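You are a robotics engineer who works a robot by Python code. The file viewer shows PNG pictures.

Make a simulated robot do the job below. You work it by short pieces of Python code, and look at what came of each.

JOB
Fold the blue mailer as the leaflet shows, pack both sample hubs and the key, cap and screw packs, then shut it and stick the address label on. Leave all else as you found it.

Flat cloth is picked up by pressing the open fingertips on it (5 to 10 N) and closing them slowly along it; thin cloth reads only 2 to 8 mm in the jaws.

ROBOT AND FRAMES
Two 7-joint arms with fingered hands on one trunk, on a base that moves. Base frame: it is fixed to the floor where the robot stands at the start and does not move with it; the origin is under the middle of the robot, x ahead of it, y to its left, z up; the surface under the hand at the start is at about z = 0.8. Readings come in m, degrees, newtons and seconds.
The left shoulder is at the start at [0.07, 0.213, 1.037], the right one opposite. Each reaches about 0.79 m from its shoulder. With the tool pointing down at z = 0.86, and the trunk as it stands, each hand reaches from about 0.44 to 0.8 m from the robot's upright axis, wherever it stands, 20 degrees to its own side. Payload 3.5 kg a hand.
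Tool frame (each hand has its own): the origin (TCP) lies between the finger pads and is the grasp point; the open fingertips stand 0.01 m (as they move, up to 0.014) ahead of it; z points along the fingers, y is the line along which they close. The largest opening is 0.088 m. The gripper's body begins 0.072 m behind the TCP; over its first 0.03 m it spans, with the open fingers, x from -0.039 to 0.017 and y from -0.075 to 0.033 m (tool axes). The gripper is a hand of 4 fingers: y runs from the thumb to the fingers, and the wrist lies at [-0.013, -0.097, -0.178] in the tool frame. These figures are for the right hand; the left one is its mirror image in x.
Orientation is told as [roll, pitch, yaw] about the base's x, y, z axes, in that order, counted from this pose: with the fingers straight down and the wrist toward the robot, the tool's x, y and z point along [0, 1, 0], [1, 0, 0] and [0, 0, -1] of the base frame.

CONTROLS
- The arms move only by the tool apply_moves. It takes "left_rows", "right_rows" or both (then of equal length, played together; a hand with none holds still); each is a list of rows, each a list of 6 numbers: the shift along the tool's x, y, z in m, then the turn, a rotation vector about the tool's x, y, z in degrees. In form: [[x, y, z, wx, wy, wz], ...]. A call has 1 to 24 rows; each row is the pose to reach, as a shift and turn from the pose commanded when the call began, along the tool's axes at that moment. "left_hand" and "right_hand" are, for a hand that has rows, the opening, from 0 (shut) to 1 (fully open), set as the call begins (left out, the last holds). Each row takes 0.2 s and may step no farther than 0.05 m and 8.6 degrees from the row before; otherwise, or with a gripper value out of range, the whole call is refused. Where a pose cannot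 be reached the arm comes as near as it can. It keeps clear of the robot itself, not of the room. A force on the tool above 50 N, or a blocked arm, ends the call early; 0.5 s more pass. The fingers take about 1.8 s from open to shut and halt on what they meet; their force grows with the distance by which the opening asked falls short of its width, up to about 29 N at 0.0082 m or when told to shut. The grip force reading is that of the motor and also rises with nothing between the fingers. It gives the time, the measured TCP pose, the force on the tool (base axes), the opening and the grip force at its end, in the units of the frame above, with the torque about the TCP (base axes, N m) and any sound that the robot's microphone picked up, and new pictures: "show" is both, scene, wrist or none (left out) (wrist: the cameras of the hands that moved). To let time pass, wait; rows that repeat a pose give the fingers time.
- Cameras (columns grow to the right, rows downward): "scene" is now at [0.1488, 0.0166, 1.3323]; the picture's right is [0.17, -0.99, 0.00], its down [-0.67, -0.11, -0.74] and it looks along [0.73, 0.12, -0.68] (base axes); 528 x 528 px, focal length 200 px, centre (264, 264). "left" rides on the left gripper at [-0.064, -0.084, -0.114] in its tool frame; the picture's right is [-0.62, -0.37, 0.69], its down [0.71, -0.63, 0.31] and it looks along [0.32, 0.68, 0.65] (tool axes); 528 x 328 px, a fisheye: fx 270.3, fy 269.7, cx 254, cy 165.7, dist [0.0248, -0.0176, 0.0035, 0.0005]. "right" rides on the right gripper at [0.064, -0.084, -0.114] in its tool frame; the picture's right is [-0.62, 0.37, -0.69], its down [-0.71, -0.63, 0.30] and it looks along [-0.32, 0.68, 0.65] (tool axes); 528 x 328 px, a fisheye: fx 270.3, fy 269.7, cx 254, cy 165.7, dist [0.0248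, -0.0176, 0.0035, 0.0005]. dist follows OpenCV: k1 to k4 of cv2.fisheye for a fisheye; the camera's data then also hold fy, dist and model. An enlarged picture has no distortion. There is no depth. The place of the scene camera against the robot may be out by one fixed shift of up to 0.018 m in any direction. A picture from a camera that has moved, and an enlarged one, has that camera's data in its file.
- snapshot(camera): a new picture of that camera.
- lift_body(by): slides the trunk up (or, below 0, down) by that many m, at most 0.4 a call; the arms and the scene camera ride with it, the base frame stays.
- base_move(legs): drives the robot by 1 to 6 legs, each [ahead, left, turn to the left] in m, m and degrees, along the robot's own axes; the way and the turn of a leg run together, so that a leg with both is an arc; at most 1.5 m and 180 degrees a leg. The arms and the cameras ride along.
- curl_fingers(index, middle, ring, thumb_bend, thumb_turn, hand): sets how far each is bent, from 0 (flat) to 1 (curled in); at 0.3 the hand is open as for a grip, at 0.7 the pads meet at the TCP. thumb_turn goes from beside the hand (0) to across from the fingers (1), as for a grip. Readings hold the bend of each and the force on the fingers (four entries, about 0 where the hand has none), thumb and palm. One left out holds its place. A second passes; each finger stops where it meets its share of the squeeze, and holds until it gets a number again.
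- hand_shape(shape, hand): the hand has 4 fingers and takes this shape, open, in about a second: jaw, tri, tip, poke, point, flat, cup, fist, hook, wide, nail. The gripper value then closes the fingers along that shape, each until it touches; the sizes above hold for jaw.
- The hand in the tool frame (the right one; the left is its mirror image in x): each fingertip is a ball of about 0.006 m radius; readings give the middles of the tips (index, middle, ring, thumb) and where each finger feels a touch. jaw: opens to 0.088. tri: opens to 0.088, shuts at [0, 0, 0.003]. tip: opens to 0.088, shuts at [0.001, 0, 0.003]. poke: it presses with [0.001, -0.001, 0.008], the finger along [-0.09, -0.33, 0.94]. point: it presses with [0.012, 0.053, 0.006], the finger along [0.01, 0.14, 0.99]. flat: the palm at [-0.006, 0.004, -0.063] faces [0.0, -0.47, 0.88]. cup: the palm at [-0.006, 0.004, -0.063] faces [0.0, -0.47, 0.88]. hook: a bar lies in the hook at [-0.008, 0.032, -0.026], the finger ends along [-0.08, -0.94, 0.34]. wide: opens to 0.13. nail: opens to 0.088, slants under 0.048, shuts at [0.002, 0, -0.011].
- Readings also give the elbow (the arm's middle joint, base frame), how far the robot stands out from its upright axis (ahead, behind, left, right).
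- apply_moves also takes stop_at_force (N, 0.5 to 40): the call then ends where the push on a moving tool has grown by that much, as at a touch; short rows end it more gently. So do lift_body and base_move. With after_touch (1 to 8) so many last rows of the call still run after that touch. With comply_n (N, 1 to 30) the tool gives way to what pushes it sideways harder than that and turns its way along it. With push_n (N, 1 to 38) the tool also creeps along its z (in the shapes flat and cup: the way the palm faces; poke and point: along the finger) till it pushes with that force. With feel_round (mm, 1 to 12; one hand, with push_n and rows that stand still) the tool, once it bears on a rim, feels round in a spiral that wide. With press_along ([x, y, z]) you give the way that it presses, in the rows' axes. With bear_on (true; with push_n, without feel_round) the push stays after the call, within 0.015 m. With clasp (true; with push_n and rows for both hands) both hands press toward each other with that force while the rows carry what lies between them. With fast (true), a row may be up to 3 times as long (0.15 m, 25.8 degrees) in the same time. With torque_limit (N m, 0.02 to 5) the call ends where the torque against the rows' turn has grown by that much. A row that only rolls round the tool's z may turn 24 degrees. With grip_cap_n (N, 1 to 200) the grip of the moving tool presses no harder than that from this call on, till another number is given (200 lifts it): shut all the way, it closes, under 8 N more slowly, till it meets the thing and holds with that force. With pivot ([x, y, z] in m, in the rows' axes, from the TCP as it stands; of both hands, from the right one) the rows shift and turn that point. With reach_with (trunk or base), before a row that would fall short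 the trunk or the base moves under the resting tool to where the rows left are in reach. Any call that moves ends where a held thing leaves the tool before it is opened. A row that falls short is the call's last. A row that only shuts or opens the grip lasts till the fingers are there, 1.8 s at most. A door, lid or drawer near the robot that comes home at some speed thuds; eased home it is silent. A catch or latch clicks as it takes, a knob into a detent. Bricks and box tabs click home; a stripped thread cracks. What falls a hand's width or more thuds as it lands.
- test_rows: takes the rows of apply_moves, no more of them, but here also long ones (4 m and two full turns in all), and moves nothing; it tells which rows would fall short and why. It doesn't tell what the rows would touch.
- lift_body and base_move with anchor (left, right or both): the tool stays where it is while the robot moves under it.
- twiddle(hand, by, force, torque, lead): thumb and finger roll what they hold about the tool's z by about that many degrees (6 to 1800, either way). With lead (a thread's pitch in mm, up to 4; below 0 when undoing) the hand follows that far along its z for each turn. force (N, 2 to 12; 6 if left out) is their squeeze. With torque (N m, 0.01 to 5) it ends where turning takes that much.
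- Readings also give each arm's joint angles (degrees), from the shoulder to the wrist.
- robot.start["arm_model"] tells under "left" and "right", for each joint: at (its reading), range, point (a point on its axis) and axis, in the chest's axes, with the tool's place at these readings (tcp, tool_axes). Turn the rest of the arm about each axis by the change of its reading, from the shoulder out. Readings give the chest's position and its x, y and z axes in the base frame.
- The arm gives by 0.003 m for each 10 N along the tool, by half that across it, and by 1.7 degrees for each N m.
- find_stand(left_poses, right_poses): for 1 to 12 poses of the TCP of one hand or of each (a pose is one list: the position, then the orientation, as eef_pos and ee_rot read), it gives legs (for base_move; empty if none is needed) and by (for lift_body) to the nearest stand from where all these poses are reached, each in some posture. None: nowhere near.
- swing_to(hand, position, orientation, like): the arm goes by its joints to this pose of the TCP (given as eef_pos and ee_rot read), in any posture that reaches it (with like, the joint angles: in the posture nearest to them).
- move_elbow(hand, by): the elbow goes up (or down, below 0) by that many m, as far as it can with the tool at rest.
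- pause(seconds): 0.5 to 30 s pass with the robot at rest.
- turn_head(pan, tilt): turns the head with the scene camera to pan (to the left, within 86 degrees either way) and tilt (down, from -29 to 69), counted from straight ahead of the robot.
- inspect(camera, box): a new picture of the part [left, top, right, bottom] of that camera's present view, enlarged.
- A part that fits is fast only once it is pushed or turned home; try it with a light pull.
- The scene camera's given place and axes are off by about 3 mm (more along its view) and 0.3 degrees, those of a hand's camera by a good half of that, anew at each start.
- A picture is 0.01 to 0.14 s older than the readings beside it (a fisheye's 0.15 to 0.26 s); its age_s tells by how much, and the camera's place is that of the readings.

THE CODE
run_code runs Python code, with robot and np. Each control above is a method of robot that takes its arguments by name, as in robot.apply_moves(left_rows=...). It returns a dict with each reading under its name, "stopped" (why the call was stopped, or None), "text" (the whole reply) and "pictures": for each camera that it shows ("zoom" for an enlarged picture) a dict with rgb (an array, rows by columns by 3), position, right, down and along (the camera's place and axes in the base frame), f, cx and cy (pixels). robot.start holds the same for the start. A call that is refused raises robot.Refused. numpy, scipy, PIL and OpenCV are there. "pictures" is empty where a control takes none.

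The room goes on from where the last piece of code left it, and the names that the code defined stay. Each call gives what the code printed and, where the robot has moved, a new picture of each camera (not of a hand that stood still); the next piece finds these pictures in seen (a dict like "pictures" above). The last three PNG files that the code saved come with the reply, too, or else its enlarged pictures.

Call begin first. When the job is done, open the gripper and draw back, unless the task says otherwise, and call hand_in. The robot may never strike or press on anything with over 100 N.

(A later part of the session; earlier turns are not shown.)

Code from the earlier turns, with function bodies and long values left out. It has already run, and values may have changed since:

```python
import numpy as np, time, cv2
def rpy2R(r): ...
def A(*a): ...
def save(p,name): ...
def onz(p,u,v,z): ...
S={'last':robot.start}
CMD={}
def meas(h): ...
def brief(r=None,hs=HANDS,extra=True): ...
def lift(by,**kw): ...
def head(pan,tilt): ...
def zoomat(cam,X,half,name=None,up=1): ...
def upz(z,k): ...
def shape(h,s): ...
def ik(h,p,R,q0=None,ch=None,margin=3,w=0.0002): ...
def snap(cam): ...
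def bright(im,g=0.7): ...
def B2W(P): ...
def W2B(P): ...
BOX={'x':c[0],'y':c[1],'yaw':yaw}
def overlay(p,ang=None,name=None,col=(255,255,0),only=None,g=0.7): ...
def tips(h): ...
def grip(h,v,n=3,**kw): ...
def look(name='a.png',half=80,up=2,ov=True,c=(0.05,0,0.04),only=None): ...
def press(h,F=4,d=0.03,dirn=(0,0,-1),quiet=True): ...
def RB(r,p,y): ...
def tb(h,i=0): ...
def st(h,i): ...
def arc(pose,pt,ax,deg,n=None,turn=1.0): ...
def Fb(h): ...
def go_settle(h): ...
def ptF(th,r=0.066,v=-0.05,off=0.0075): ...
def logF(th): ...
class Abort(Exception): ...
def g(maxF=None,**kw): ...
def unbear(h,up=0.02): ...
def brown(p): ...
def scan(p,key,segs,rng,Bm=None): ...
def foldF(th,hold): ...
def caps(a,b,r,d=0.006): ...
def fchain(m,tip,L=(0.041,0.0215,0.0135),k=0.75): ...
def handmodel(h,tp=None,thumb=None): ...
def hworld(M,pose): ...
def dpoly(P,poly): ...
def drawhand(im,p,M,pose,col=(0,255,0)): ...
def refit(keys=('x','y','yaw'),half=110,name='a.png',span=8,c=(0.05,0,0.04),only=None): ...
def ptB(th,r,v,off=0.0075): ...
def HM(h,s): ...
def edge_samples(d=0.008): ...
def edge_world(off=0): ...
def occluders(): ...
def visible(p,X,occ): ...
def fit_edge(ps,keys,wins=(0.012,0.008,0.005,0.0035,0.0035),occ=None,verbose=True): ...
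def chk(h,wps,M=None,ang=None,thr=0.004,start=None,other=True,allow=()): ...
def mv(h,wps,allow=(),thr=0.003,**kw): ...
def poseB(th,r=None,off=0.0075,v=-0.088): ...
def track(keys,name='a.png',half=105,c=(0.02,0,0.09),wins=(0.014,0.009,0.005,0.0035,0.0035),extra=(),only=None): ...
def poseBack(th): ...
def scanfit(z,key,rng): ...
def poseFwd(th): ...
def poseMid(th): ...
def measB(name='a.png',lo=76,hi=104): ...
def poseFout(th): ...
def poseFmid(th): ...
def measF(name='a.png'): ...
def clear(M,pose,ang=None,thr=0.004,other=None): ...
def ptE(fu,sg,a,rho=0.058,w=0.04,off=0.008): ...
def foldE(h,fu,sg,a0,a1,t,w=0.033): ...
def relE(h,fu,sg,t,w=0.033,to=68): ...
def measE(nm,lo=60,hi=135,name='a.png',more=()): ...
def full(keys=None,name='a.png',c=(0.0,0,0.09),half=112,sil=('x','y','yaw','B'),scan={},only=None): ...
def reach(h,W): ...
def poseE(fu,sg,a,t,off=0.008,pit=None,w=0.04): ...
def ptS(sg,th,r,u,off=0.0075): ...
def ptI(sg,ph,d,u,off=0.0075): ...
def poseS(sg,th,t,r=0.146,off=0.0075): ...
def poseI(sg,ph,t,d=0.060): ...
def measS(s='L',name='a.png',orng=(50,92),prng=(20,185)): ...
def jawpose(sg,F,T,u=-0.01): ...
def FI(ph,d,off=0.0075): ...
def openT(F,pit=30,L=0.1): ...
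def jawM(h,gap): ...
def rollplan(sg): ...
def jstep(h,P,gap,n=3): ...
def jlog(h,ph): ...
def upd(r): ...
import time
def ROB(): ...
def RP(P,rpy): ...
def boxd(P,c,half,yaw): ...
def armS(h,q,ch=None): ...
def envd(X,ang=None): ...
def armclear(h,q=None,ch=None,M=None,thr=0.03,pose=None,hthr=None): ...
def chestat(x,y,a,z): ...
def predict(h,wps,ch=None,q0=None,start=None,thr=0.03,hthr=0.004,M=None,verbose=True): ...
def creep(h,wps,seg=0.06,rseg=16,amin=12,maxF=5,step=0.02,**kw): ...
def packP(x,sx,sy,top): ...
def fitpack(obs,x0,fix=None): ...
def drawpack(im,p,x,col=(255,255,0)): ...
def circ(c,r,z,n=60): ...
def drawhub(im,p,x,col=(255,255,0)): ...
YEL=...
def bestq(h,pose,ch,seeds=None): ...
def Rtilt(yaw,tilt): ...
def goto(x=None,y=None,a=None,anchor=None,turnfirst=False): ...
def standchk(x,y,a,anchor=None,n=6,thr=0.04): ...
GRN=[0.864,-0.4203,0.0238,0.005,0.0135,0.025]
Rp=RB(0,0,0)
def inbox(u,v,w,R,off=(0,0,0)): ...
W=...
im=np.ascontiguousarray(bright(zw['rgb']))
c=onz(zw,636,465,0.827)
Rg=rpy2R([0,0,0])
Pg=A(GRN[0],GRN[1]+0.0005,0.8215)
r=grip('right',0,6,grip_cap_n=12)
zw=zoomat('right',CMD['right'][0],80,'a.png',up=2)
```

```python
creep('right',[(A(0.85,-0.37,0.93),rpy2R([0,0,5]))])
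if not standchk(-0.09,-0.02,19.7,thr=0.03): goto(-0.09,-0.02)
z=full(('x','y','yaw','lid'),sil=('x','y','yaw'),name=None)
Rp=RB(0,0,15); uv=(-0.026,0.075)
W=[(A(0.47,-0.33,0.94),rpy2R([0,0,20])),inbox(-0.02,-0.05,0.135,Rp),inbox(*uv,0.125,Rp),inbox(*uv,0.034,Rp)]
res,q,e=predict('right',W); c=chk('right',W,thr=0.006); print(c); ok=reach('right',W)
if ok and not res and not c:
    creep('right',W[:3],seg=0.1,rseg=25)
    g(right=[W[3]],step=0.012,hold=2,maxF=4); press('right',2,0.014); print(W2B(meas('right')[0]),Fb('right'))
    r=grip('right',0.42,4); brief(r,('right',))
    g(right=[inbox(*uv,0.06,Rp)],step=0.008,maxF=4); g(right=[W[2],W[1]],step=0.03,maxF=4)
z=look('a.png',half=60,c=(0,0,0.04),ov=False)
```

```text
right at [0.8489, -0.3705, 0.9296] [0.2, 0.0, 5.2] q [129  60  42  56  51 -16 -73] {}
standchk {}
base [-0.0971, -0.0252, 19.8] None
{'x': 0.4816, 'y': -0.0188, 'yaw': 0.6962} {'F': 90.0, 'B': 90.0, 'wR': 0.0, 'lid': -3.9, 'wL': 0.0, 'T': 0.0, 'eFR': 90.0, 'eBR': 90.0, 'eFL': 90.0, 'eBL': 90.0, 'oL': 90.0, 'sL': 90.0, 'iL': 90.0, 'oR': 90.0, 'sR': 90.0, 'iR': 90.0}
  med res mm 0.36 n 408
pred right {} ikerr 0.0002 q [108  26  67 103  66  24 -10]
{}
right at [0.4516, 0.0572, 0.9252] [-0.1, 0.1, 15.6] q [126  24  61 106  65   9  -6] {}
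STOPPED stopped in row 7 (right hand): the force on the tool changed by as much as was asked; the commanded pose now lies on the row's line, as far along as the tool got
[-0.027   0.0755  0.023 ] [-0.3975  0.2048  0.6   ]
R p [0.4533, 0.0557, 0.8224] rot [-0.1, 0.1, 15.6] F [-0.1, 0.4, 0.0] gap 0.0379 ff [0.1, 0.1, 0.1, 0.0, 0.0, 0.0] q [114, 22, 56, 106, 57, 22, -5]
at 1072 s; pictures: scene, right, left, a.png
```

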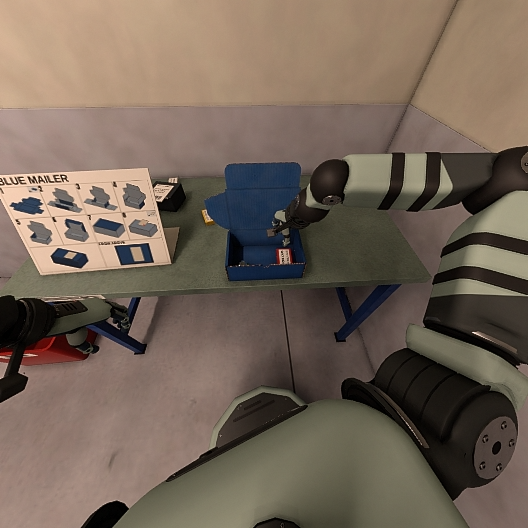

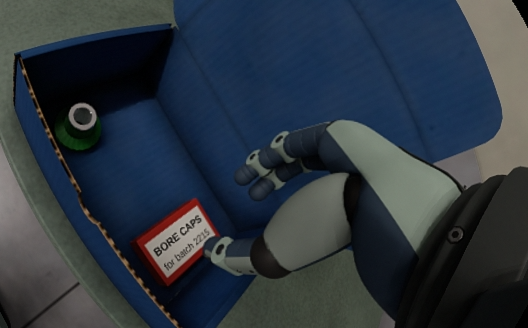

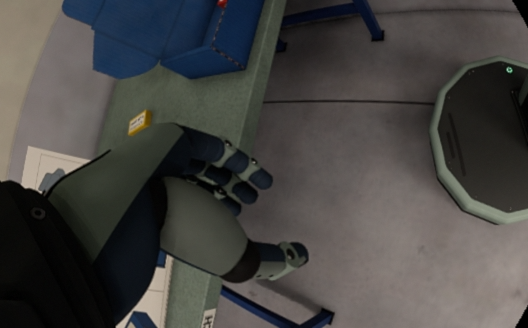

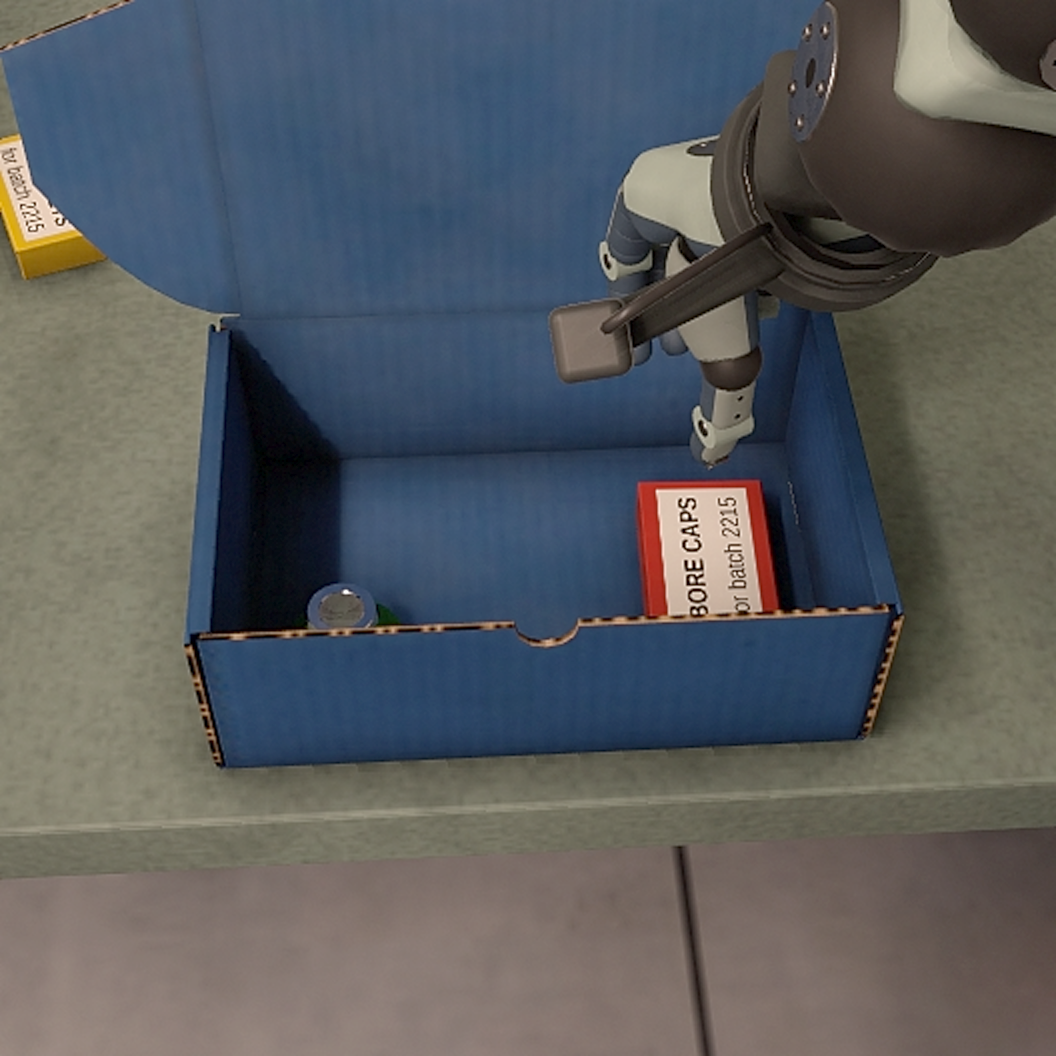

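```python
import itertools
BOX0=dict(BOX); MRr=handmodel('right')
def score(h,pose,st_,seeds):
    ch=chestat(*st_); out=[]
    for q0 in seeds:
        q,e,ea=ik(h,pose[0],pose[1],q0,ch)
        if e>0.001 or ea>0.5: continue
        c=armclear(h,q,ch,MRr,0.12,pose,-1); out.append((min([120]+[v for k,v in c.items() if 'table' not in k]),q,c))
    return max(out,key=lambda x:x[0]) if out else None
seeds=([120,50,40,60,30,-15,-60],[120,20,40,60,10,-50,-90])
t0=time.time()
for name,P,rpys in (('yel',A(0.724,0.209,0.811),[(0,0,20)]),('wht',A(0.995,0.423,0.811),[(0,-3,9)]),('org',A(0.78,0.57,0.822),[(0,0,60),(0,0,90),(0,10,75)])):
  for by in (-0.019,-0.2):
    BOX['y']=by; L=[]
    for rpy in rpys:
        for st_ in itertools.product((0.05,0.17) if name=='yel' else (0.17,0.2),(0.2,0.3,0.4,0.5),(20,40),(1.06,1.16,1.25)):
            s=score('right',(P,rpy2R(rpy)),st_,seeds[:1])
            if s: L.append((s[0],rpy,st_,np.round(s[1]).astype(int).tolist(),s[2]))
    L.sort(key=lambda x:-x[0]); print(name,by,len(L))
    for l in L[:3]: print('  ',l)
BOX.update(BOX0); print(time.time()-t0)
```

```text
yel -0.019 48
   (24, (0, 0, 20), (0.17, 0.2, 40, 1.25), [93, 58, 33, 109, 13, 46, -39], {'upper-box': 76, 'fore-box': 24, 'fore-leaf': 106, 'wrist-box': 27, 'wrist-leaf': 108, 'wrist-table': 100, 'cam-box': 79, 'cam-leaf': 64, 'cam-table': 114})
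   (15, (0, 0, 20), (0.17, 0.2, 40, 1.16), [114, 65, 31, 122, 35, 43, -30], {'upper-box': 23, 'fore-box': 15, 'fore-leaf': 106, 'wrist-box': 27, 'wrist-leaf': 108, 'wrist-table': 100, 'cam-box': 79, 'cam-leaf': 64, 'cam-table': 114})
   (7, (0, 0, 20), (0.17, 0.4, 40, 1.06), [167, 39, -63, 129, -23, 14, -51], {'upper-box': 113, 'fore-box': 7, 'fore-leaf': 105, 'wrist-box': 27, 'wrist-leaf': 108, 'wrist-table': 100, 'cam-box': 79, 'cam-leaf': 64, 'cam-table': 114})
yel -0.2 48
   (64, (0, 0, 20), (0.05, 0.2, 20, 1.06), [111, 30, 47, 81, 38, 7, -36], {'upper-box': 75, 'fore-box': 78, 'fore-leaf': 106, 'wrist-leaf': 108, 'wrist-table': 100, 'cam-leaf': 64, 'cam-table': 114})
   (64, (0, 0, 20), (0.05, 0.2, 20, 1.16), [97, 27, 47, 73, 29, 12, -40], {'upper-box': 93, 'fore-box': 95, 'fore-leaf': 106, 'wrist-leaf': 108, 'wrist-table': 100, 'cam-leaf': 64, 'cam-table': 114})
   (64, (0, 0, 20), (0.05, 0.2, 20, 1.25), [82, 22, 47, 59, 20, 12, -43], {'fore-box': 107, 'fore-leaf': 106, 'wrist-leaf': 108, 'wrist-table': 100, 'cam-leaf': 64, 'cam-table': 114})
wht -0.019 18
   (40, (0, -3, 9), (0.2, 0.5, 40, 1.25), [75, 50, 45, 45, 11, 2, -40], {'upper-leaf': 56, 'fore-leaf': 60, 'fore-disp': 75, 'wrist-wallB': 92, 'wrist-table': 97, 'wrist-disp': 40, 'cam-table': 109, 'cam-disp': 49})
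   (38, (0, -3, 9), (0.2, 0.4, 40, 1.25), [73, 35, 49, 33, 19, 1, -36], {'upper-leaf': 38, 'fore-leaf': 43, 'fore-disp': 75, 'wrist-wallB': 92, 'wrist-table': 97, 'wrist-disp': 40, 'cam-table': 109, 'cam-disp': 49})
   (32, (0, -3, 9), (0.2, 0.4, 40, 1.16), [93, 44, 44, 55, 28, 7, -36], {'upper-leaf': 32, 'fore-leaf': 52, 'fore-disp': 75, 'wrist-wallB': 92, 'wrist-table': 97, 'wrist-disp': 40, 'cam-table': 109, 'cam-disp': 49})
wht -0.2 18
   (40, (0, -3, 9), (0.2, 0.5, 40, 1.25), [75, 50, 45, 45, 11, 2, -40], {'upper-leaf': 56, 'fore-leaf': 60, 'fore-disp': 75, 'wrist-wallB': 92, 'wrist-table': 97, 'wrist-disp': 40, 'cam-table': 109, 'cam-disp': 49})
   (38, (0, -3, 9), (0.2, 0.4, 40, 1.25), [73, 35, 49, 33, 19, 1, -36], {'upper-leaf': 38, 'fore-leaf': 43, 'fore-disp': 75, 'wrist-wallB': 92, 'wrist-table': 97, 'wrist-disp': 40, 'cam-table': 109, 'cam-disp': 49})
   (32, (0, -3, 9), (0.2, 0.4, 40, 1.16), [93, 44, 44, 55, 28, 7, -36], {'upper-leaf': 32, 'fore-leaf': 52, 'fore-disp': 75, 'wrist-wallB': 92, 'wrist-table': 97, 'wrist-disp': 40, 'cam-table': 109, 'cam-disp': 49})
org -0.019 104
   (72, (0, 10, 75), (0.2, 0.5, 40, 1.25), [96, 48, 32, 87, 10, -4, -83], {'upper-leaf': 118, 'fore-leaf': 76, 'fore-disp': 109, 'wrist-table': 120, 'wrist-disp': 72, 'cam-leaf': 104, 'cam-disp': 113})
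   (70, (0, 10, 75), (0.2, 0.4, 40, 1.25), [91, 33, 38, 74, 14, -7, -73], {'upper-leaf': 106, 'fore-leaf': 70, 'fore-disp': 109, 'wrist-table': 120, 'wrist-disp': 72, 'cam-leaf': 104, 'cam-disp': 113})
   (64, (0, 10, 75), (0.2, 0.5, 40, 1.16), [114, 54, 32, 98, 23, -6, -82], {'upper-leaf': 70, 'fore-leaf': 64, 'fore-disp': 109, 'wrist-table': 120, 'wrist-disp': 72, 'cam-leaf': 104, 'cam-disp': 113})
org -0.2 104
   (72, (0, 10, 75), (0.2, 0.5, 40, 1.25), [96, 48, 32, 87, 10, -4, -83], {'upper-leaf': 118, 'fore-leaf': 76, 'fore-disp': 109, 'wrist-table': 120, 'wrist-disp': 72, 'cam-leaf': 104, 'cam-disp': 113})
   (70, (0, 10, 75), (0.2, 0.4, 40, 1.25), [91, 33, 38, 74, 14, -7, -73], {'upper-leaf': 106, 'fore-leaf': 70, 'fore-disp': 109, 'wrist-table': 120, 'wrist-disp': 72, 'cam-leaf': 104, 'cam-disp': 113})
   (64, (0, 10, 75), (0.2, 0.5, 40, 1.16), [114, 54, 32, 98, 23, -6, -82], {'upper-leaf': 70, 'fore-leaf': 64, 'fore-disp': 109, 'wrist-table': 120, 'wrist-disp': 72, 'cam-leaf': 104, 'cam-disp': 113})
120.77718949317932
at 1072 s; pictures: none, as the robot has not moved
```

```python
t0=time.time()
for st_ in [(0.0,0.15,30,1.25),(0.05,0.2,30,1.25),(0.05,0.3,30,1.25),(0.1,0.25,35,1.25),(0.1,0.35,30,1.25),(0.05,0.3,15,1.25)]:
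    a=score('right',(A(0.724,0.209,0.811),rpy2R([0,2,20])),st_,seeds[:1]); b=score('right',inbox(0,-0.018,0.016,RB(0,0,0)),st_,seeds[:1])
    print(st_); 
    for s in (a,b): print('    ',s and (s[0],np.round(s[1]).astype(int).tolist(),{k:v for k,v in s[2].items() if v<60}))
print(time.time()-t0)
```

```text
(0.0, 0.15, 30, 1.25)
     (-18, [79, 23, 47, 42, 22, 1, -42], {'fore-box': -18, 'wrist-box': 33})
     (28, [98, 81, 19, 121, -6, 52, -60], {'wrist-box': 28, 'cam-box': 42})
(0.05, 0.2, 30, 1.25)
     (-25, [86, 37, 43, 71, 19, 15, -41], {'fore-box': -25, 'wrist-box': 33})
     (28, [95, 100, 15, 125, -22, 46, -87], {'wrist-box': 28, 'cam-box': 42})
(0.05, 0.3, 30, 1.25)
     (-17, [89, 51, 38, 77, 11, 13, -50], {'fore-box': -17, 'wrist-box': 33})
     (28, [87, 118, 32, 116, -9, 25, -92], {'wrist-box': 28, 'cam-box': 42})
(0.1, 0.25, 35, 1.25)
     (-8, [93, 56, 35, 93, 13, 27, -45], {'fore-box': -8, 'wrist-box': 33})
     (28, [86, 124, 17, 125, -27, 31, -103], {'wrist-box': 28, 'cam-box': 42})
(0.1, 0.35, 30, 1.25)
     (-16, [94, 63, 31, 91, 6, 19, -57], {'fore-box': -16, 'wrist-box': 33})
     (28, [81, 126, 31, 113, -14, 14, -97], {'wrist-box': 28, 'cam-box': 42})
(0.05, 0.3, 15, 1.25)
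     (-15, [83, 27, 45, 59, 16, 5, -51], {'fore-box': -15, 'wrist-box': 33})
     (28, [101, 93, 23, 114, -3, 31, -83], {'wrist-box': 28, 'cam-box': 42})
3.439505100250244
at 1072 s; pictures: none, as the robot has not moved
```

```python
MRr=handmodel('left'); L=[]
for st_ in itertools.product((-0.06,0.0,0.08),(-0.03,0.05),(-20,0,15),(1.1,1.25)):
    for rpy in ((0,2,20),):
        a=score('left',(A(0.724,0.209,0.811),rpy2R(rpy)),st_,[[120,30,45,70,25,-15,-40]])
        if a: L.append((a[0],st_,np.round(a[1]).astype(int).tolist(),{k:v for k,v in a[2].items() if v<70}))
L.sort(key=lambda x:-x[0])
for l in L[:8]: print(l)
```

```text
(26, (0.08, 0.05, -20, 1.25), [90, 36, 38, 75, 36, 24, -6], {'fore-box': 26, 'fore-leaf': 60, 'wrist-box': 30})
(25, (0.08, -0.03, -20, 1.25), [91, 47, 34, 76, 27, 22, -16], {'fore-box': 25, 'fore-leaf': 65, 'wrist-box': 30})
(23, (0.08, -0.03, -20, 1.1), [122, 53, 27, 93, 44, 17, -15], {'fore-box': 23, 'fore-leaf': 62, 'wrist-box': 30})
(23, (0.08, 0.05, -20, 1.1), [117, 40, 33, 93, 49, 17, -1], {'fore-box': 23, 'fore-leaf': 57, 'wrist-box': 30})
(20, (0.08, 0.05, 0, 1.25), [81, 5, 44, 45, 38, 10, -16], {'fore-box': 20, 'wrist-box': 30})
(19, (0.08, -0.03, 0, 1.25), [82, 15, 42, 50, 31, 10, -21], {'fore-box': 19, 'wrist-box': 30})
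(16, (0.08, -0.03, 0, 1.1), [107, 21, 41, 72, 43, 6, -15], {'fore-box': 16, 'wrist-box': 30})
(16, (0.08, 0.05, 0, 1.1), [105, 11, 44, 69, 48, 6, -8], {'fore-box': 16, 'wrist-box': 30})
at 1072 s; pictures: none, as the robot has not moved
```

```python
shape('right','jaw'); grip('right',0.4,3)
PR=jawpose(-1,A(0.117-0.02,0.055),A(0.117+0.02,0.055),u=0.005)[0]
W=[(PR[0]+A(-0.02,0,0.08),PR[1]),(PR[0]+A(0,0,0.05),PR[1]),PR]
print(chk('right',W,thr=0.008)); predict('right',W+[(PR[0]+A(0,-0.13,0),PR[1])]); print(reach('right',W+[(PR[0]+A(0,-0.13,0),PR[1])]))
creep('right',W[:2],seg=0.1,rseg=25,amin=8); g(right=[PR],step=0.012,maxF=4)
r=grip('right',0,7,grip_cap_n=15); brief(r,('right',))
g(right=[(PR[0]+A(0,-0.13,0),None)],step=0.008,hold=2,maxF=8,quiet=False); BOX['y']-=0.13
grip('right',0.45,4)
g(right=[(CMD['right'][0]+A(0,0,0.05),None),(CMD['right'][0]+A(-0.04,0,0.09),None)],step=0.02,maxF=4)
z=full(('x','y','yaw','lid'),sil=('x','y','yaw'),name='a.png')
```

```text
{}
pred right {'wrist-box': (30, 0.71), 'hand-box': (-7, 0.76)} ikerr 0.0000 q [ 130   64   32   75   49  -53 -140]
True
right at [0.487, -0.1373, 0.9079] [0.1, -0.2, 90.8] q [ 128   57   46   87   46  -44 -118] {'hand-box': 25}
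R p [0.4863, -0.1369, 0.8595] rot [0.0, -0.2, 90.9] F [-1.0, 1.0, 0.0] gap 0.0044 ff [6.2, 4.5, 2.5, 0.0, 13.3, 0.1] q [122, 58, 45, 87, 40, -40, -119]
R p [0.4878, -0.2672, 0.8584] rot [0.0, -0.2, 90.8] F [0.2, 1.0, 0.3] gap 0.0041 ff [7.7, 5.5, 1.2, 0.1, 14.2, 0.0] q [131, 64, 31, 75, 50, -54, -140]
{'x': 0.4968, 'y': -0.1501, 'yaw': -6.8127} {'F': 90.0, 'B': 90.0, 'wR': 0.0, 'lid': -4.1, 'wL': 0.0, 'T': 0.0, 'eFR': 90.0, 'eBR': 90.0, 'eFL': 90.0, 'eBL': 90.0, 'oL': 90.0, 'sL': 90.0, 'iL': 90.0, 'oR': 90.0, 'sR': 90.0, 'iR': 90.0}
  med res mm 0.36 n 376
at 1092 s; pictures: scene, right, a.png
```

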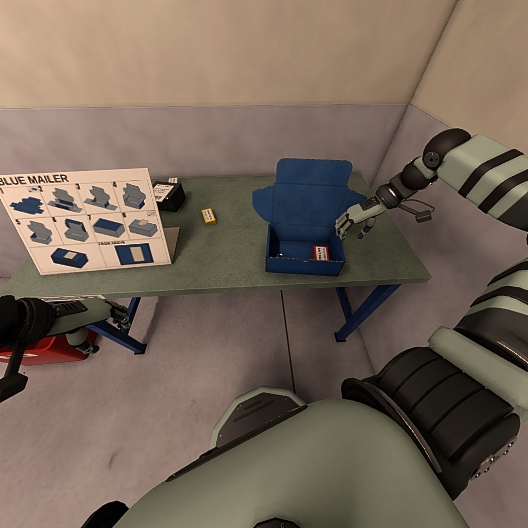

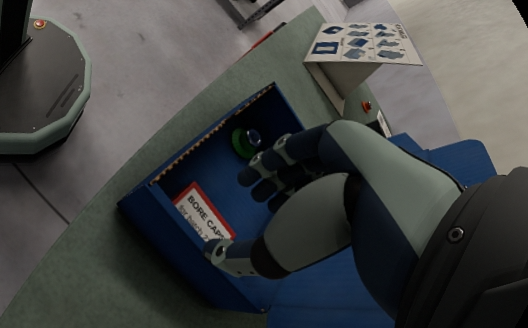

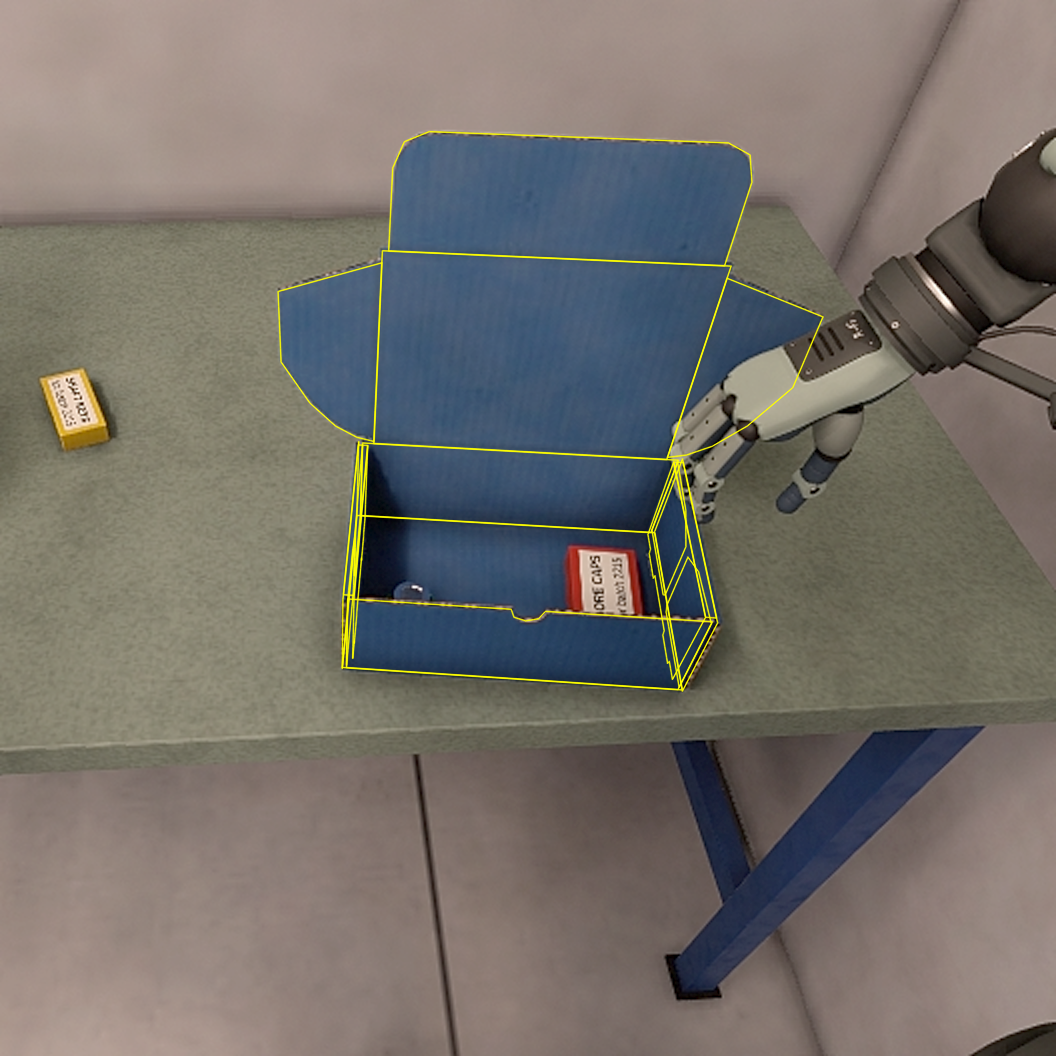

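```python
ZY1=zoomat('scene',A(0.72,0.21,0.81),22,up=1)
creep('right',[(A(0.44,-0.24,0.95),rpy2R([0,0,20]))],seg=0.1,rseg=25)
lift(0.17); print(S['last']['chest position'])
if not standchk(-0.097,0.22,19.8,thr=0.03): goto(-0.097,0.22)
shape('right','wide'); grip('right',0.85,3)
creep('right',[(A(0.50,0.14,1.06),rpy2R([0,0,20]))],seg=0.1,rseg=25)
if not standchk(0.02,0.22,19.8,thr=0.03): goto(0.02,0.22)
head(-15,50)
W=[(A(0.70,0.20,0.885),rpy2R([0,0,19.5]))]
predict('right',W+[(A(0.724,0.209,0.811),rpy2R([0,0,19.5]))],thr=0.05)
creep('right',W)
zw=zoomat('right',A(YEL[0],YEL[1],0.81),110,up=2); im=np.ascontiguousarray(bright(zw['rgb'])); drawpack(im,zw,YEL); save(im,'a.png')
```

```text
right at [0.4407, -0.2408, 0.9518] [-0.1, -0.1, 19.9] q [157  85  49 121  79   4 -55] {}
[-0.0916, -0.0213, 1.2401]
standchk {}
base [-0.0979, 0.2274, 20.0] None
right at [0.4975, 0.1397, 1.0598] [0.0, -0.1, 20.1] q [130  56  48 112  53  12 -39] {}
standchk {}
base [0.0231, 0.2228, 20.0] None
pred right {} ikerr 0.0000 q [ 82  24  47  53  19   6 -46]
right at [0.7008, 0.1997, 0.8857] [-0.2, 0.0, 19.5] q [ 97  33  47  76  27  13 -44] {}
at 1114 s; pictures: scene, right, left, a.png
```

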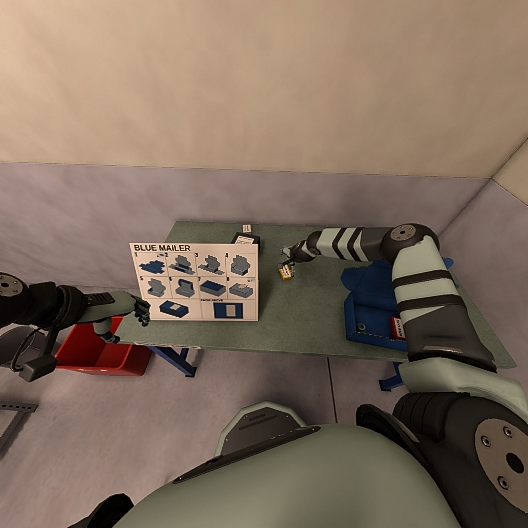

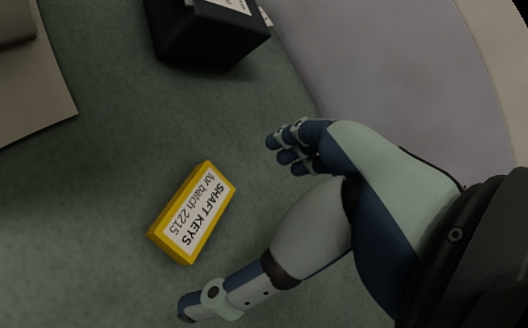

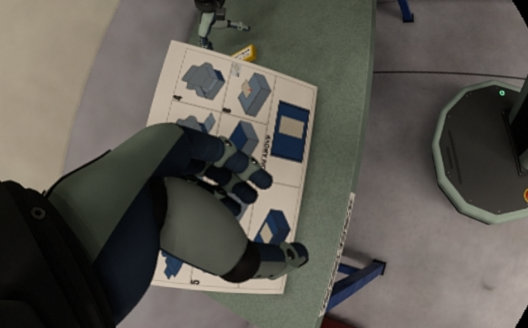

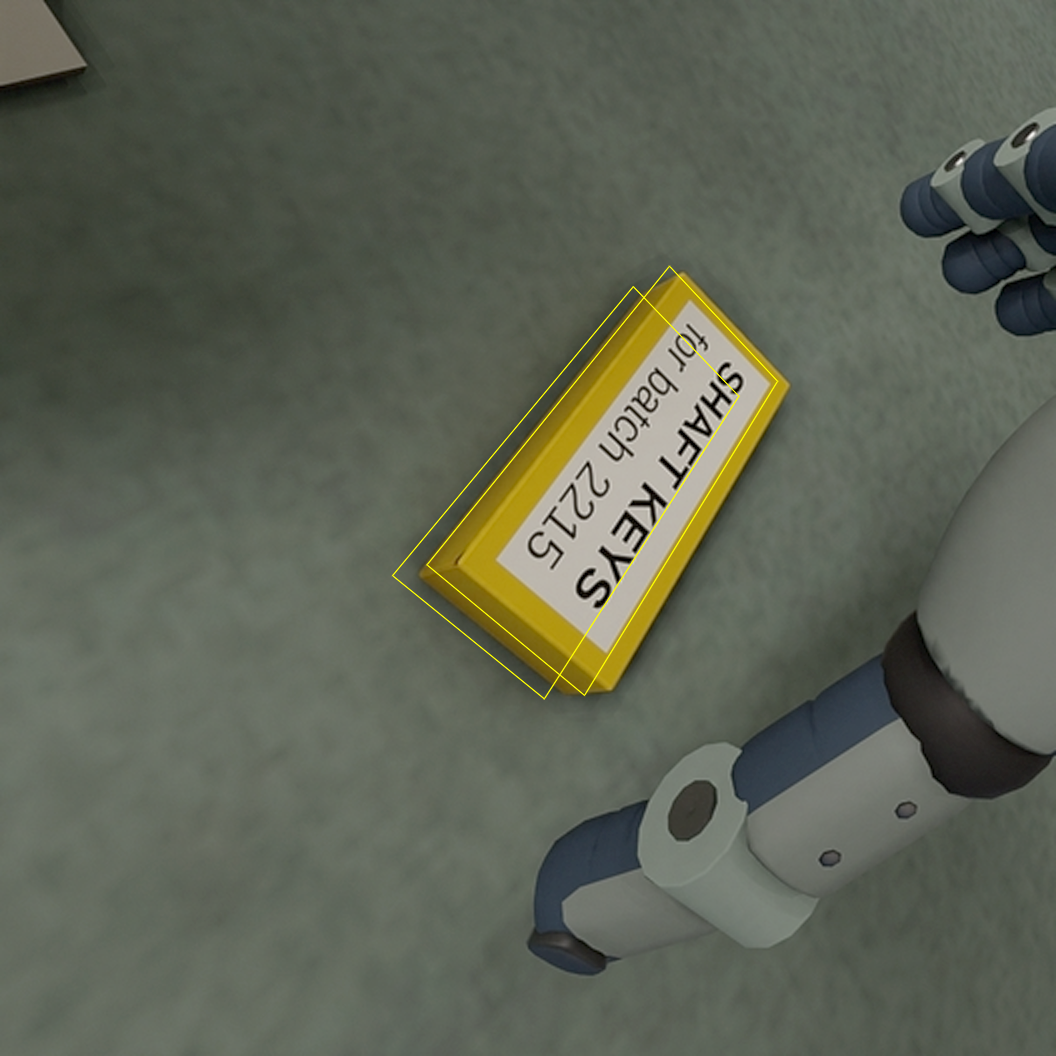

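```python
p=zw
YEL=fitpack([(p,(1,1,1),(684,272)),(p,(1,-1,1),(790,385)),(p,(-1,-1,1),(612,690)),(p,(-1,1,1),(456,565)),(p,(-1,1,0),(419,574)),(p,(-1,-1,0),(568,693))],YEL)
Rg=rpy2R([0,0,YEL[2]]); Pg=A(YEL[0],YEL[1],0.8105)+Rg@A(0.005,0,0)
g(right=[(Pg+A(0,0,0.04),Rg)],step=0.02,maxF=4); g(right=[(Pg,Rg)],step=0.008,hold=2,maxF=4); print(tips('right').round(4))
r=grip('right',0,7,grip_cap_n=12); brief(r,('right',)); print(tips('right').round(4))
g(right=[(Pg+A(0,0,0.03),Rg)],step=0.008,hold=3,quiet=False); print(Fb('right'))
zw=zoomat('right',CMD['right'][0],110,'a.png',up=2)
```

```text
pack [ 0.7271  0.2063 20.0527  0.085   0.0396  0.0166] res [-1.  -0.3  0.2 -0.3 -0.9  0.3  1.1 -1.5  0.6  0.7 -0.2  1.2]
[[0.7796 0.2372 0.8149]
 [0.7851 0.2245 0.8142]
 [0.7903 0.2121 0.8173]
 [0.6664 0.1909 0.8158]]
R p [0.7249, 0.2112, 0.8123] rot [-0.2, 0.3, 20.1] F [-0.2, -0.3, 2.4] gap 0.0811 ff [4.4, 4.3, 2.4, 0.0, 12.7, 0.0] q [83, 23, 46, 53, 19, 5, -46]
[[0.7661 0.2317 0.8099]
 [0.7702 0.2174 0.8091]
 [0.774  0.2046 0.8121]
 [0.6764 0.1932 0.8115]]
R p [0.7244, 0.2113, 0.8407] rot [-0.1, 0.1, 20.1] F [-0.3, 0.2, -1.3] gap 0.0811 ff [4.8, 4.5, 2.7, 0.1, 11.4, 0.1] q [88, 26, 46, 60, 21, 7, -45]
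[-0.0098 -0.4242 -0.73  ]
at 1120 s; pictures: scene, right, a.png
```

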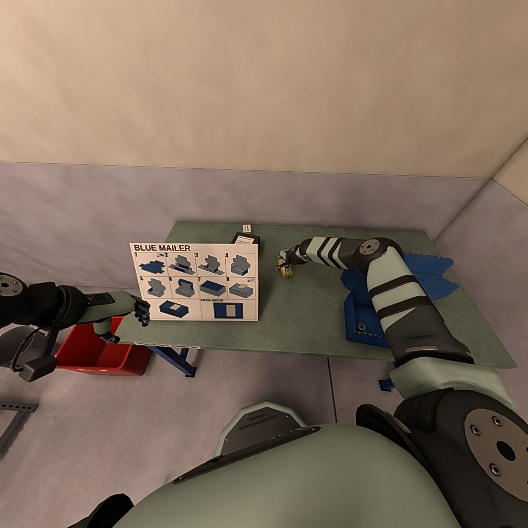

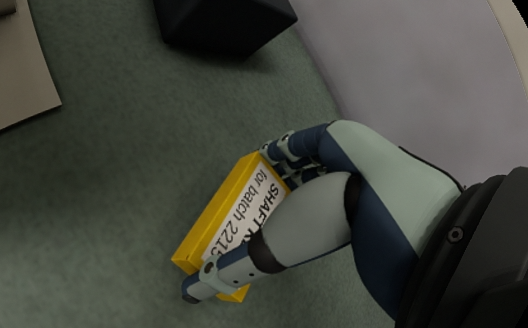

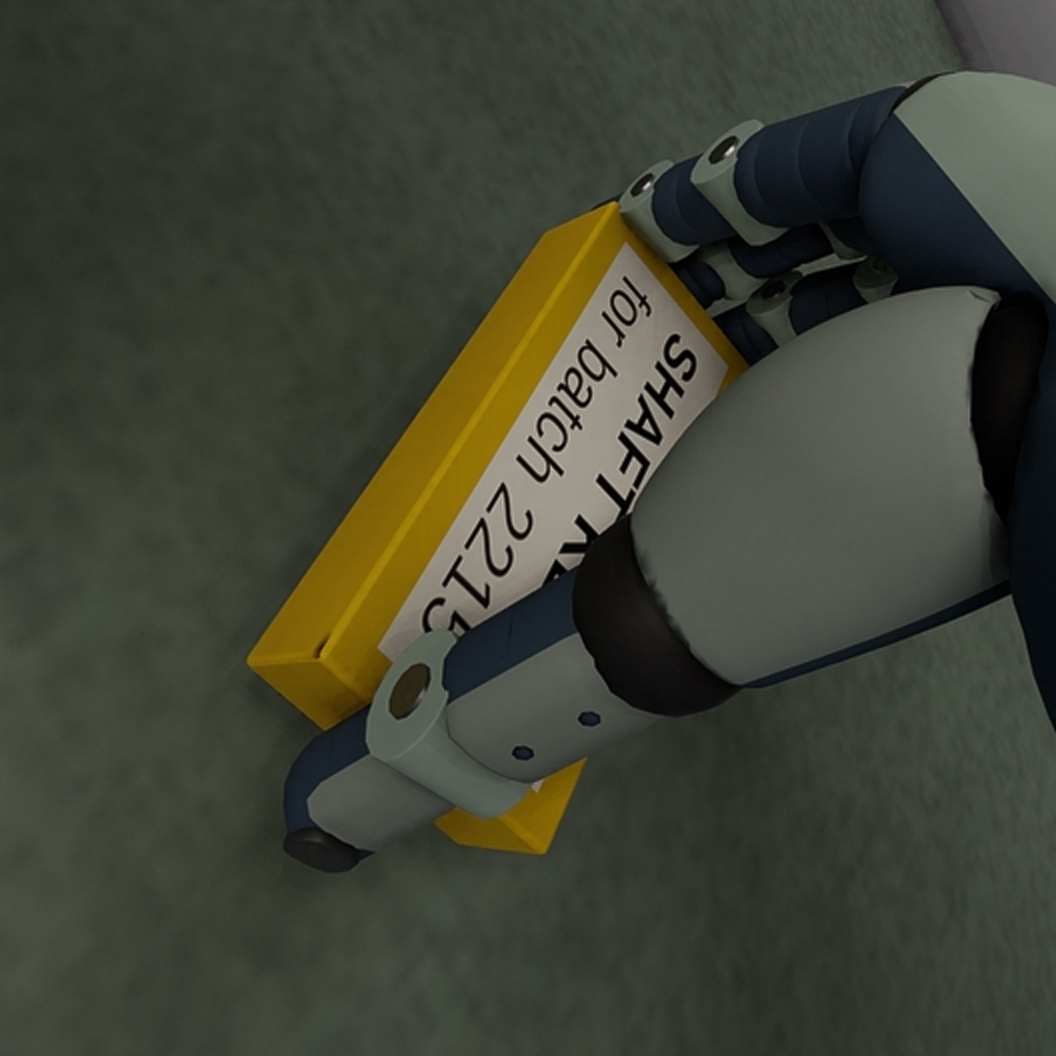

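```python
creep('right',[(A(0.70,0.19,0.92),None),(A(0.53,0.17,0.96),rpy2R([0,0,5]))],seg=0.1)
if not standchk(-0.07,0.06,20,thr=0.03): goto(-0.07,0.06)
head(-38,55)
z=full(('x','y','yaw','lid'),sil=('x','y','yaw'),name=None)
Rp=RB(0,0,0); uv=(0.0,-0.018); off=(0.005,0,0)
W=[inbox(-0.02,uv[1]+0.04,0.135,Rp,off),inbox(*uv,0.10,Rp,off),inbox(*uv,0.03,Rp,off)]
res,q,e=predict('right',W); c=chk('right',W,thr=0.006); print(c); ok=reach('right',W)
creep('right',W[:2],seg=0.1,amin=8)
zw=zoomat('right',B2W([0,0,0.02]),150,up=2)
def drawB(im,p,u,v,L,Wd,H,col=(255,255,0),yaw=0):
    c=B2W([u,v,0]); return drawpack(im,p,[c[0],c[1],BOX['yaw']+yaw,L,Wd,H+0.003],col)
im=overlay(zw,only=['F','B','iL','iR','base']); drawB(im,zw,0,-0.068,0.079,0.049,0.019,(0,255,0)); drawB(im,zw,*uv,0.085,0.04,0.0166,(255,0,255)); save(im,'a.png')
```

```text
right at [0.5289, 0.1701, 0.9587] [-0.1, -0.2, 4.9] q [114  40  50 127  64  37   7] {}
standchk {}
base [-0.0761, 0.0602, 19.8] None
{'x': 0.4983, 'y': -0.1513, 'yaw': -6.6506} {'F': 90.0, 'B': 90.0, 'wR': 0.0, 'lid': -4.2, 'wL': 0.0, 'T': 0.0, 'eFR': 90.0, 'eBR': 90.0, 'eFL': 90.0, 'eBL': 90.0, 'oL': 90.0, 'sL': 90.0, 'iL': 90.0, 'oR': 90.0, 'sR': 90.0, 'iR': 90.0}
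  med res mm 0.45 n 174
pred right {} ikerr 0.0000 q [ 98  63  35 103  22  38 -36]
{}
right at [0.4974, -0.1621, 0.8989] [-0.1, 0.2, -6.6] q [113  69  37 112  39  36 -33] {'hand-box': 24}
at 1134 s; pictures: scene, right, left, a.png
```

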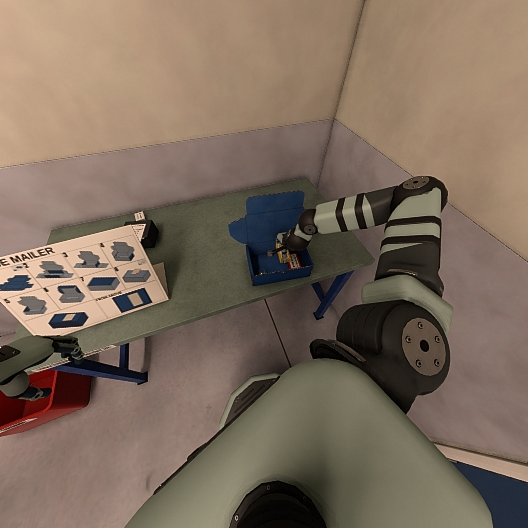

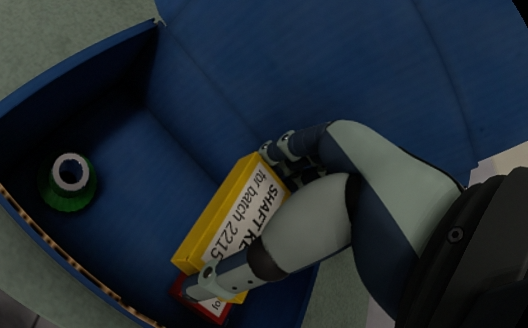

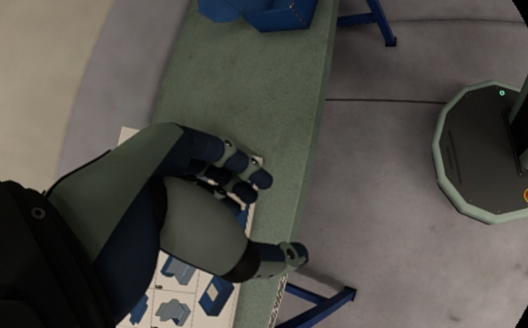

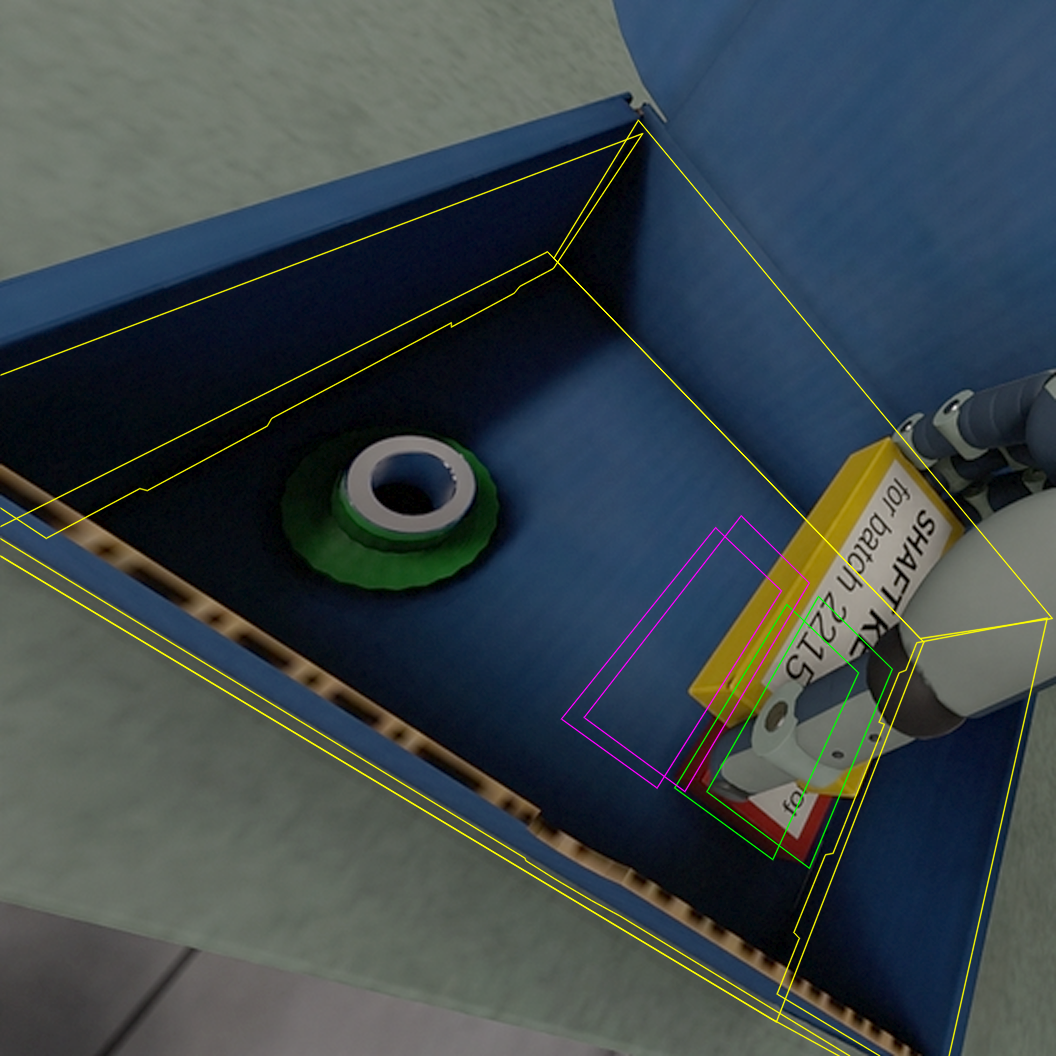

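```python
B_old=dict(BOX); fit_edge([z,zw],('x','y','yaw'),wins=(0.006,0.004,0.003))
Rp=RB(0,0,0); uv=(0.0,-0.0165)
g(right=[inbox(*uv,0.09,Rp,off),inbox(*uv,0.036,Rp,off)],step=0.012,hold=1,maxF=4)
press('right',2,0.026); print(W2B(meas('right')[0]),Fb('right'))
if W2B(meas('right')[0])[2]<0.019:
    r=grip('right',0.70,4); brief(r,('right',)); print(np.round([tb('right',i) for i in range(4)],4))
    g(right=[inbox(*uv,0.05,Rp,off)],step=0.008,maxF=4); g(right=[inbox(*uv,0.10,Rp,off),inbox(-0.025,-0.06,0.135,Rp)],step=0.02,maxF=4)
zw=zoomat('right',B2W([0,0,0.02]),150,up=2); im=overlay(zw,only=['F','B','iL','iR','base']); save(im,'a.png')
```

```text
{'x': 0.4996, 'y': -0.1504, 'yaw': -6.6586} {'F': 90.0, 'B': 90.0, 'wR': 0.0, 'lid': -4.2, 'wL': 0.0, 'T': 0.0, 'eFR': 90.0, 'eBR': 90.0, 'eFL': 90.0, 'eBL': 90.0, 'oL': 90.0, 'sL': 90.0, 'iL': 90.0, 'oR': 90.0, 'sR': 90.0, 'iR': 90.0}
  med res mm 0.46 n 450
STOPPED stopped in row 13 (right hand): the force on the tool changed by as much as was asked; the commanded pose now lies on the row's line, as far along as the tool got
[ 0.0013 -0.0093  0.0152] [-0.1109  0.0877 -0.7   ]
R p [0.4996, -0.1603, 0.8152] rot [-0.3, 0.2, -6.8] F [-0.5, 0.3, -0.3] gap 0.0916 ff [0.0, 0.0, 0.0, 0.0, 0.2, 0.0] q [97, 61, 34, 102, 21, 38, -35]
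[[ 0.0522 -0.0048  0.0141]
 [ 0.0515 -0.0206  0.0134]
 [ 0.0527 -0.0325  0.015 ]
 [-0.0496 -0.0101  0.0143]]
at 1143 s; pictures: scene, right, a.png
```

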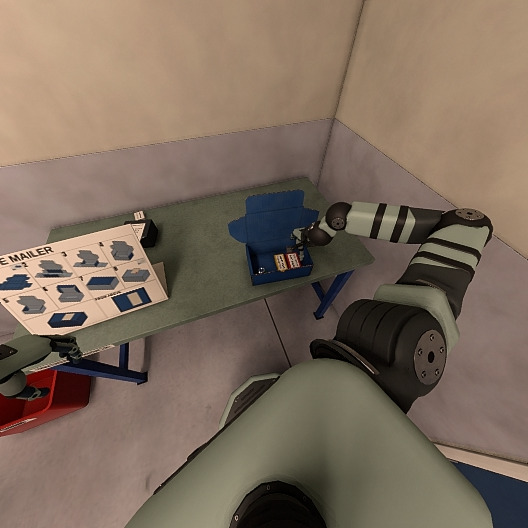

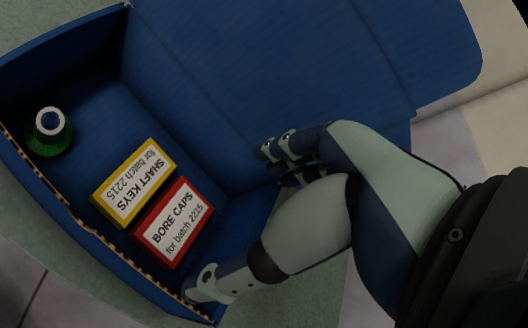

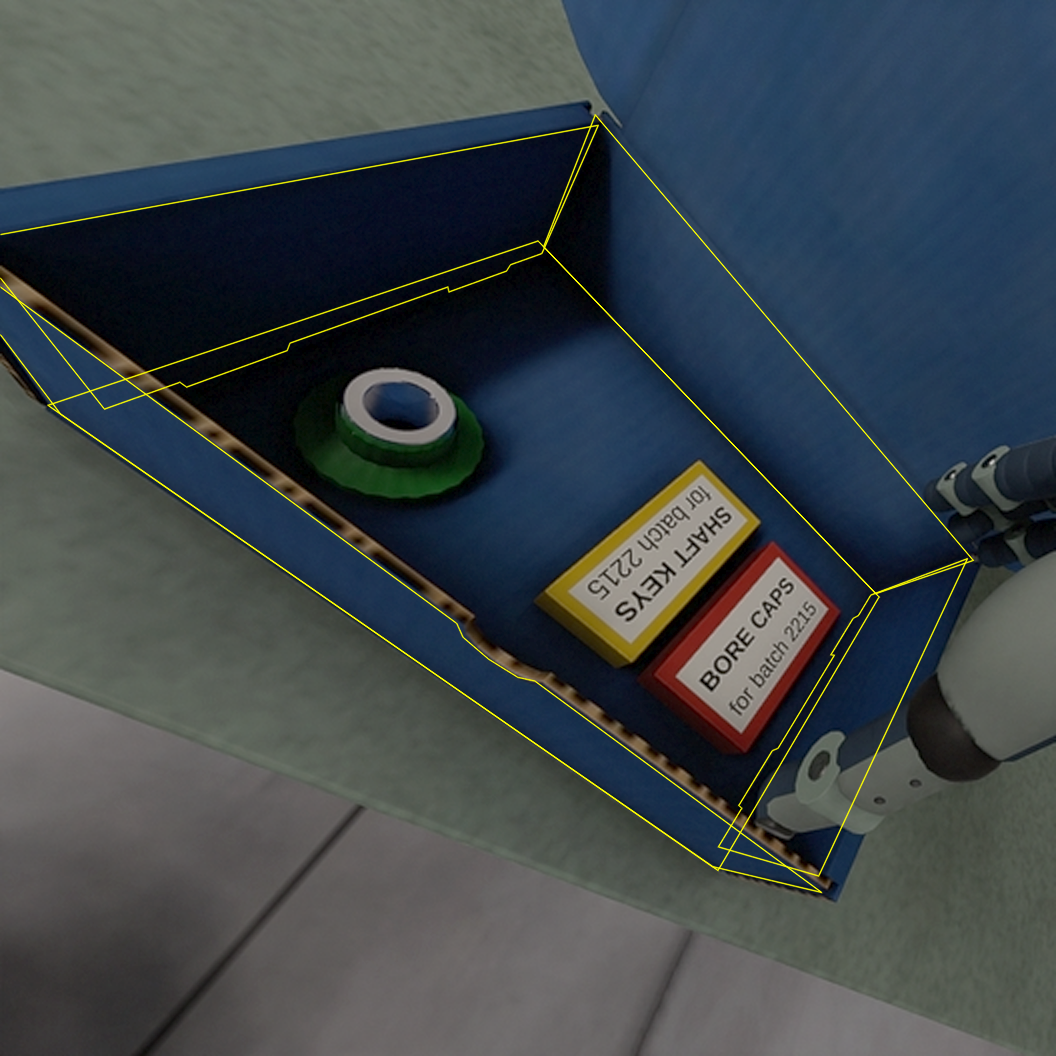

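```python
for nm,uvs,w in (('yel',[(701,461),(761,523),(630,663),(549,592)],0.0196),('red',[(774,543),(839,611),(744,752),(657,676)],0.022),('grn',[(399,405)],0.031)):
    print(nm,[W2B(onz(zw,*q,0.8+w))[:2].round(4).tolist() for q in uvs])
p=snap('scene'); print('leg',onz(p,144,381,0.0),'bin',onz(p,68,418,0.0),onz(p,88,372,0.0), 'base',[ (onz(p,*q,0.2)-ROB()[0]).round(3) for q in ((250,378),(222,415),(275,372))])
creep('right',[inbox(-0.04,0.1,0.17,RB(0,0,10)),(A(0.48,0.05,1.15),rpy2R([0,0,25]))],seg=0.1)
if not standchk(-0.076,0.42,40,thr=0.04): goto(-0.076,0.42,40)
head(-30,50); brief()
p=snap('scene'); save(bright(upz(p,2)['rgb']),'s.png')
```

```text
yel [[0.0435, 0.0027], [0.0429, -0.0367], [-0.0424, -0.0354], [-0.0409, 0.0027]]
red [[0.0385, -0.0473], [0.0372, -0.0952], [-0.0424, -0.0934], [-0.0408, -0.0459]]
grn [[-0.0293, 0.0744]]
leg [0.4074 0.7666 0.    ] bin [0.3459 1.1977 0.    ] [0.5793 1.1245 0.    ] base [array([0.263, 0.035, 0.2  ]), array([0.146, 0.221, 0.2  ]), array([ 0.247, -0.112,  0.2  ])]
right at [0.4788, 0.05, 1.1486] [-0.1, 0.1, 24.8] q [138  43  58 113  62   0 -26] {}
standchk {}
base [-0.0727, 0.4217, 40.0] None
L p [0.0742, 0.8113, 1.1292] rot [-0.2, 9.7, -14.8] F [-0.3, -0.5, 0.1] gap 0.0377 ff [0.1, 0.0, 0.0, 0.0, 0.1, 0.0] q [153, 62, 51, 133, 56, -25, -68]
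R p [0.4463, 0.604, 1.1479] rot [-0.1, 0.1, 45.1] F [1.1, 0.2, -0.2] gap 0.0918 ff [0.0, 0.1, 0.0, 0.0, 0.1, 0.0] q [138, 43, 58, 113, 62, 0, -26]
at 1156 s; pictures: scene, right, left, s.png
```

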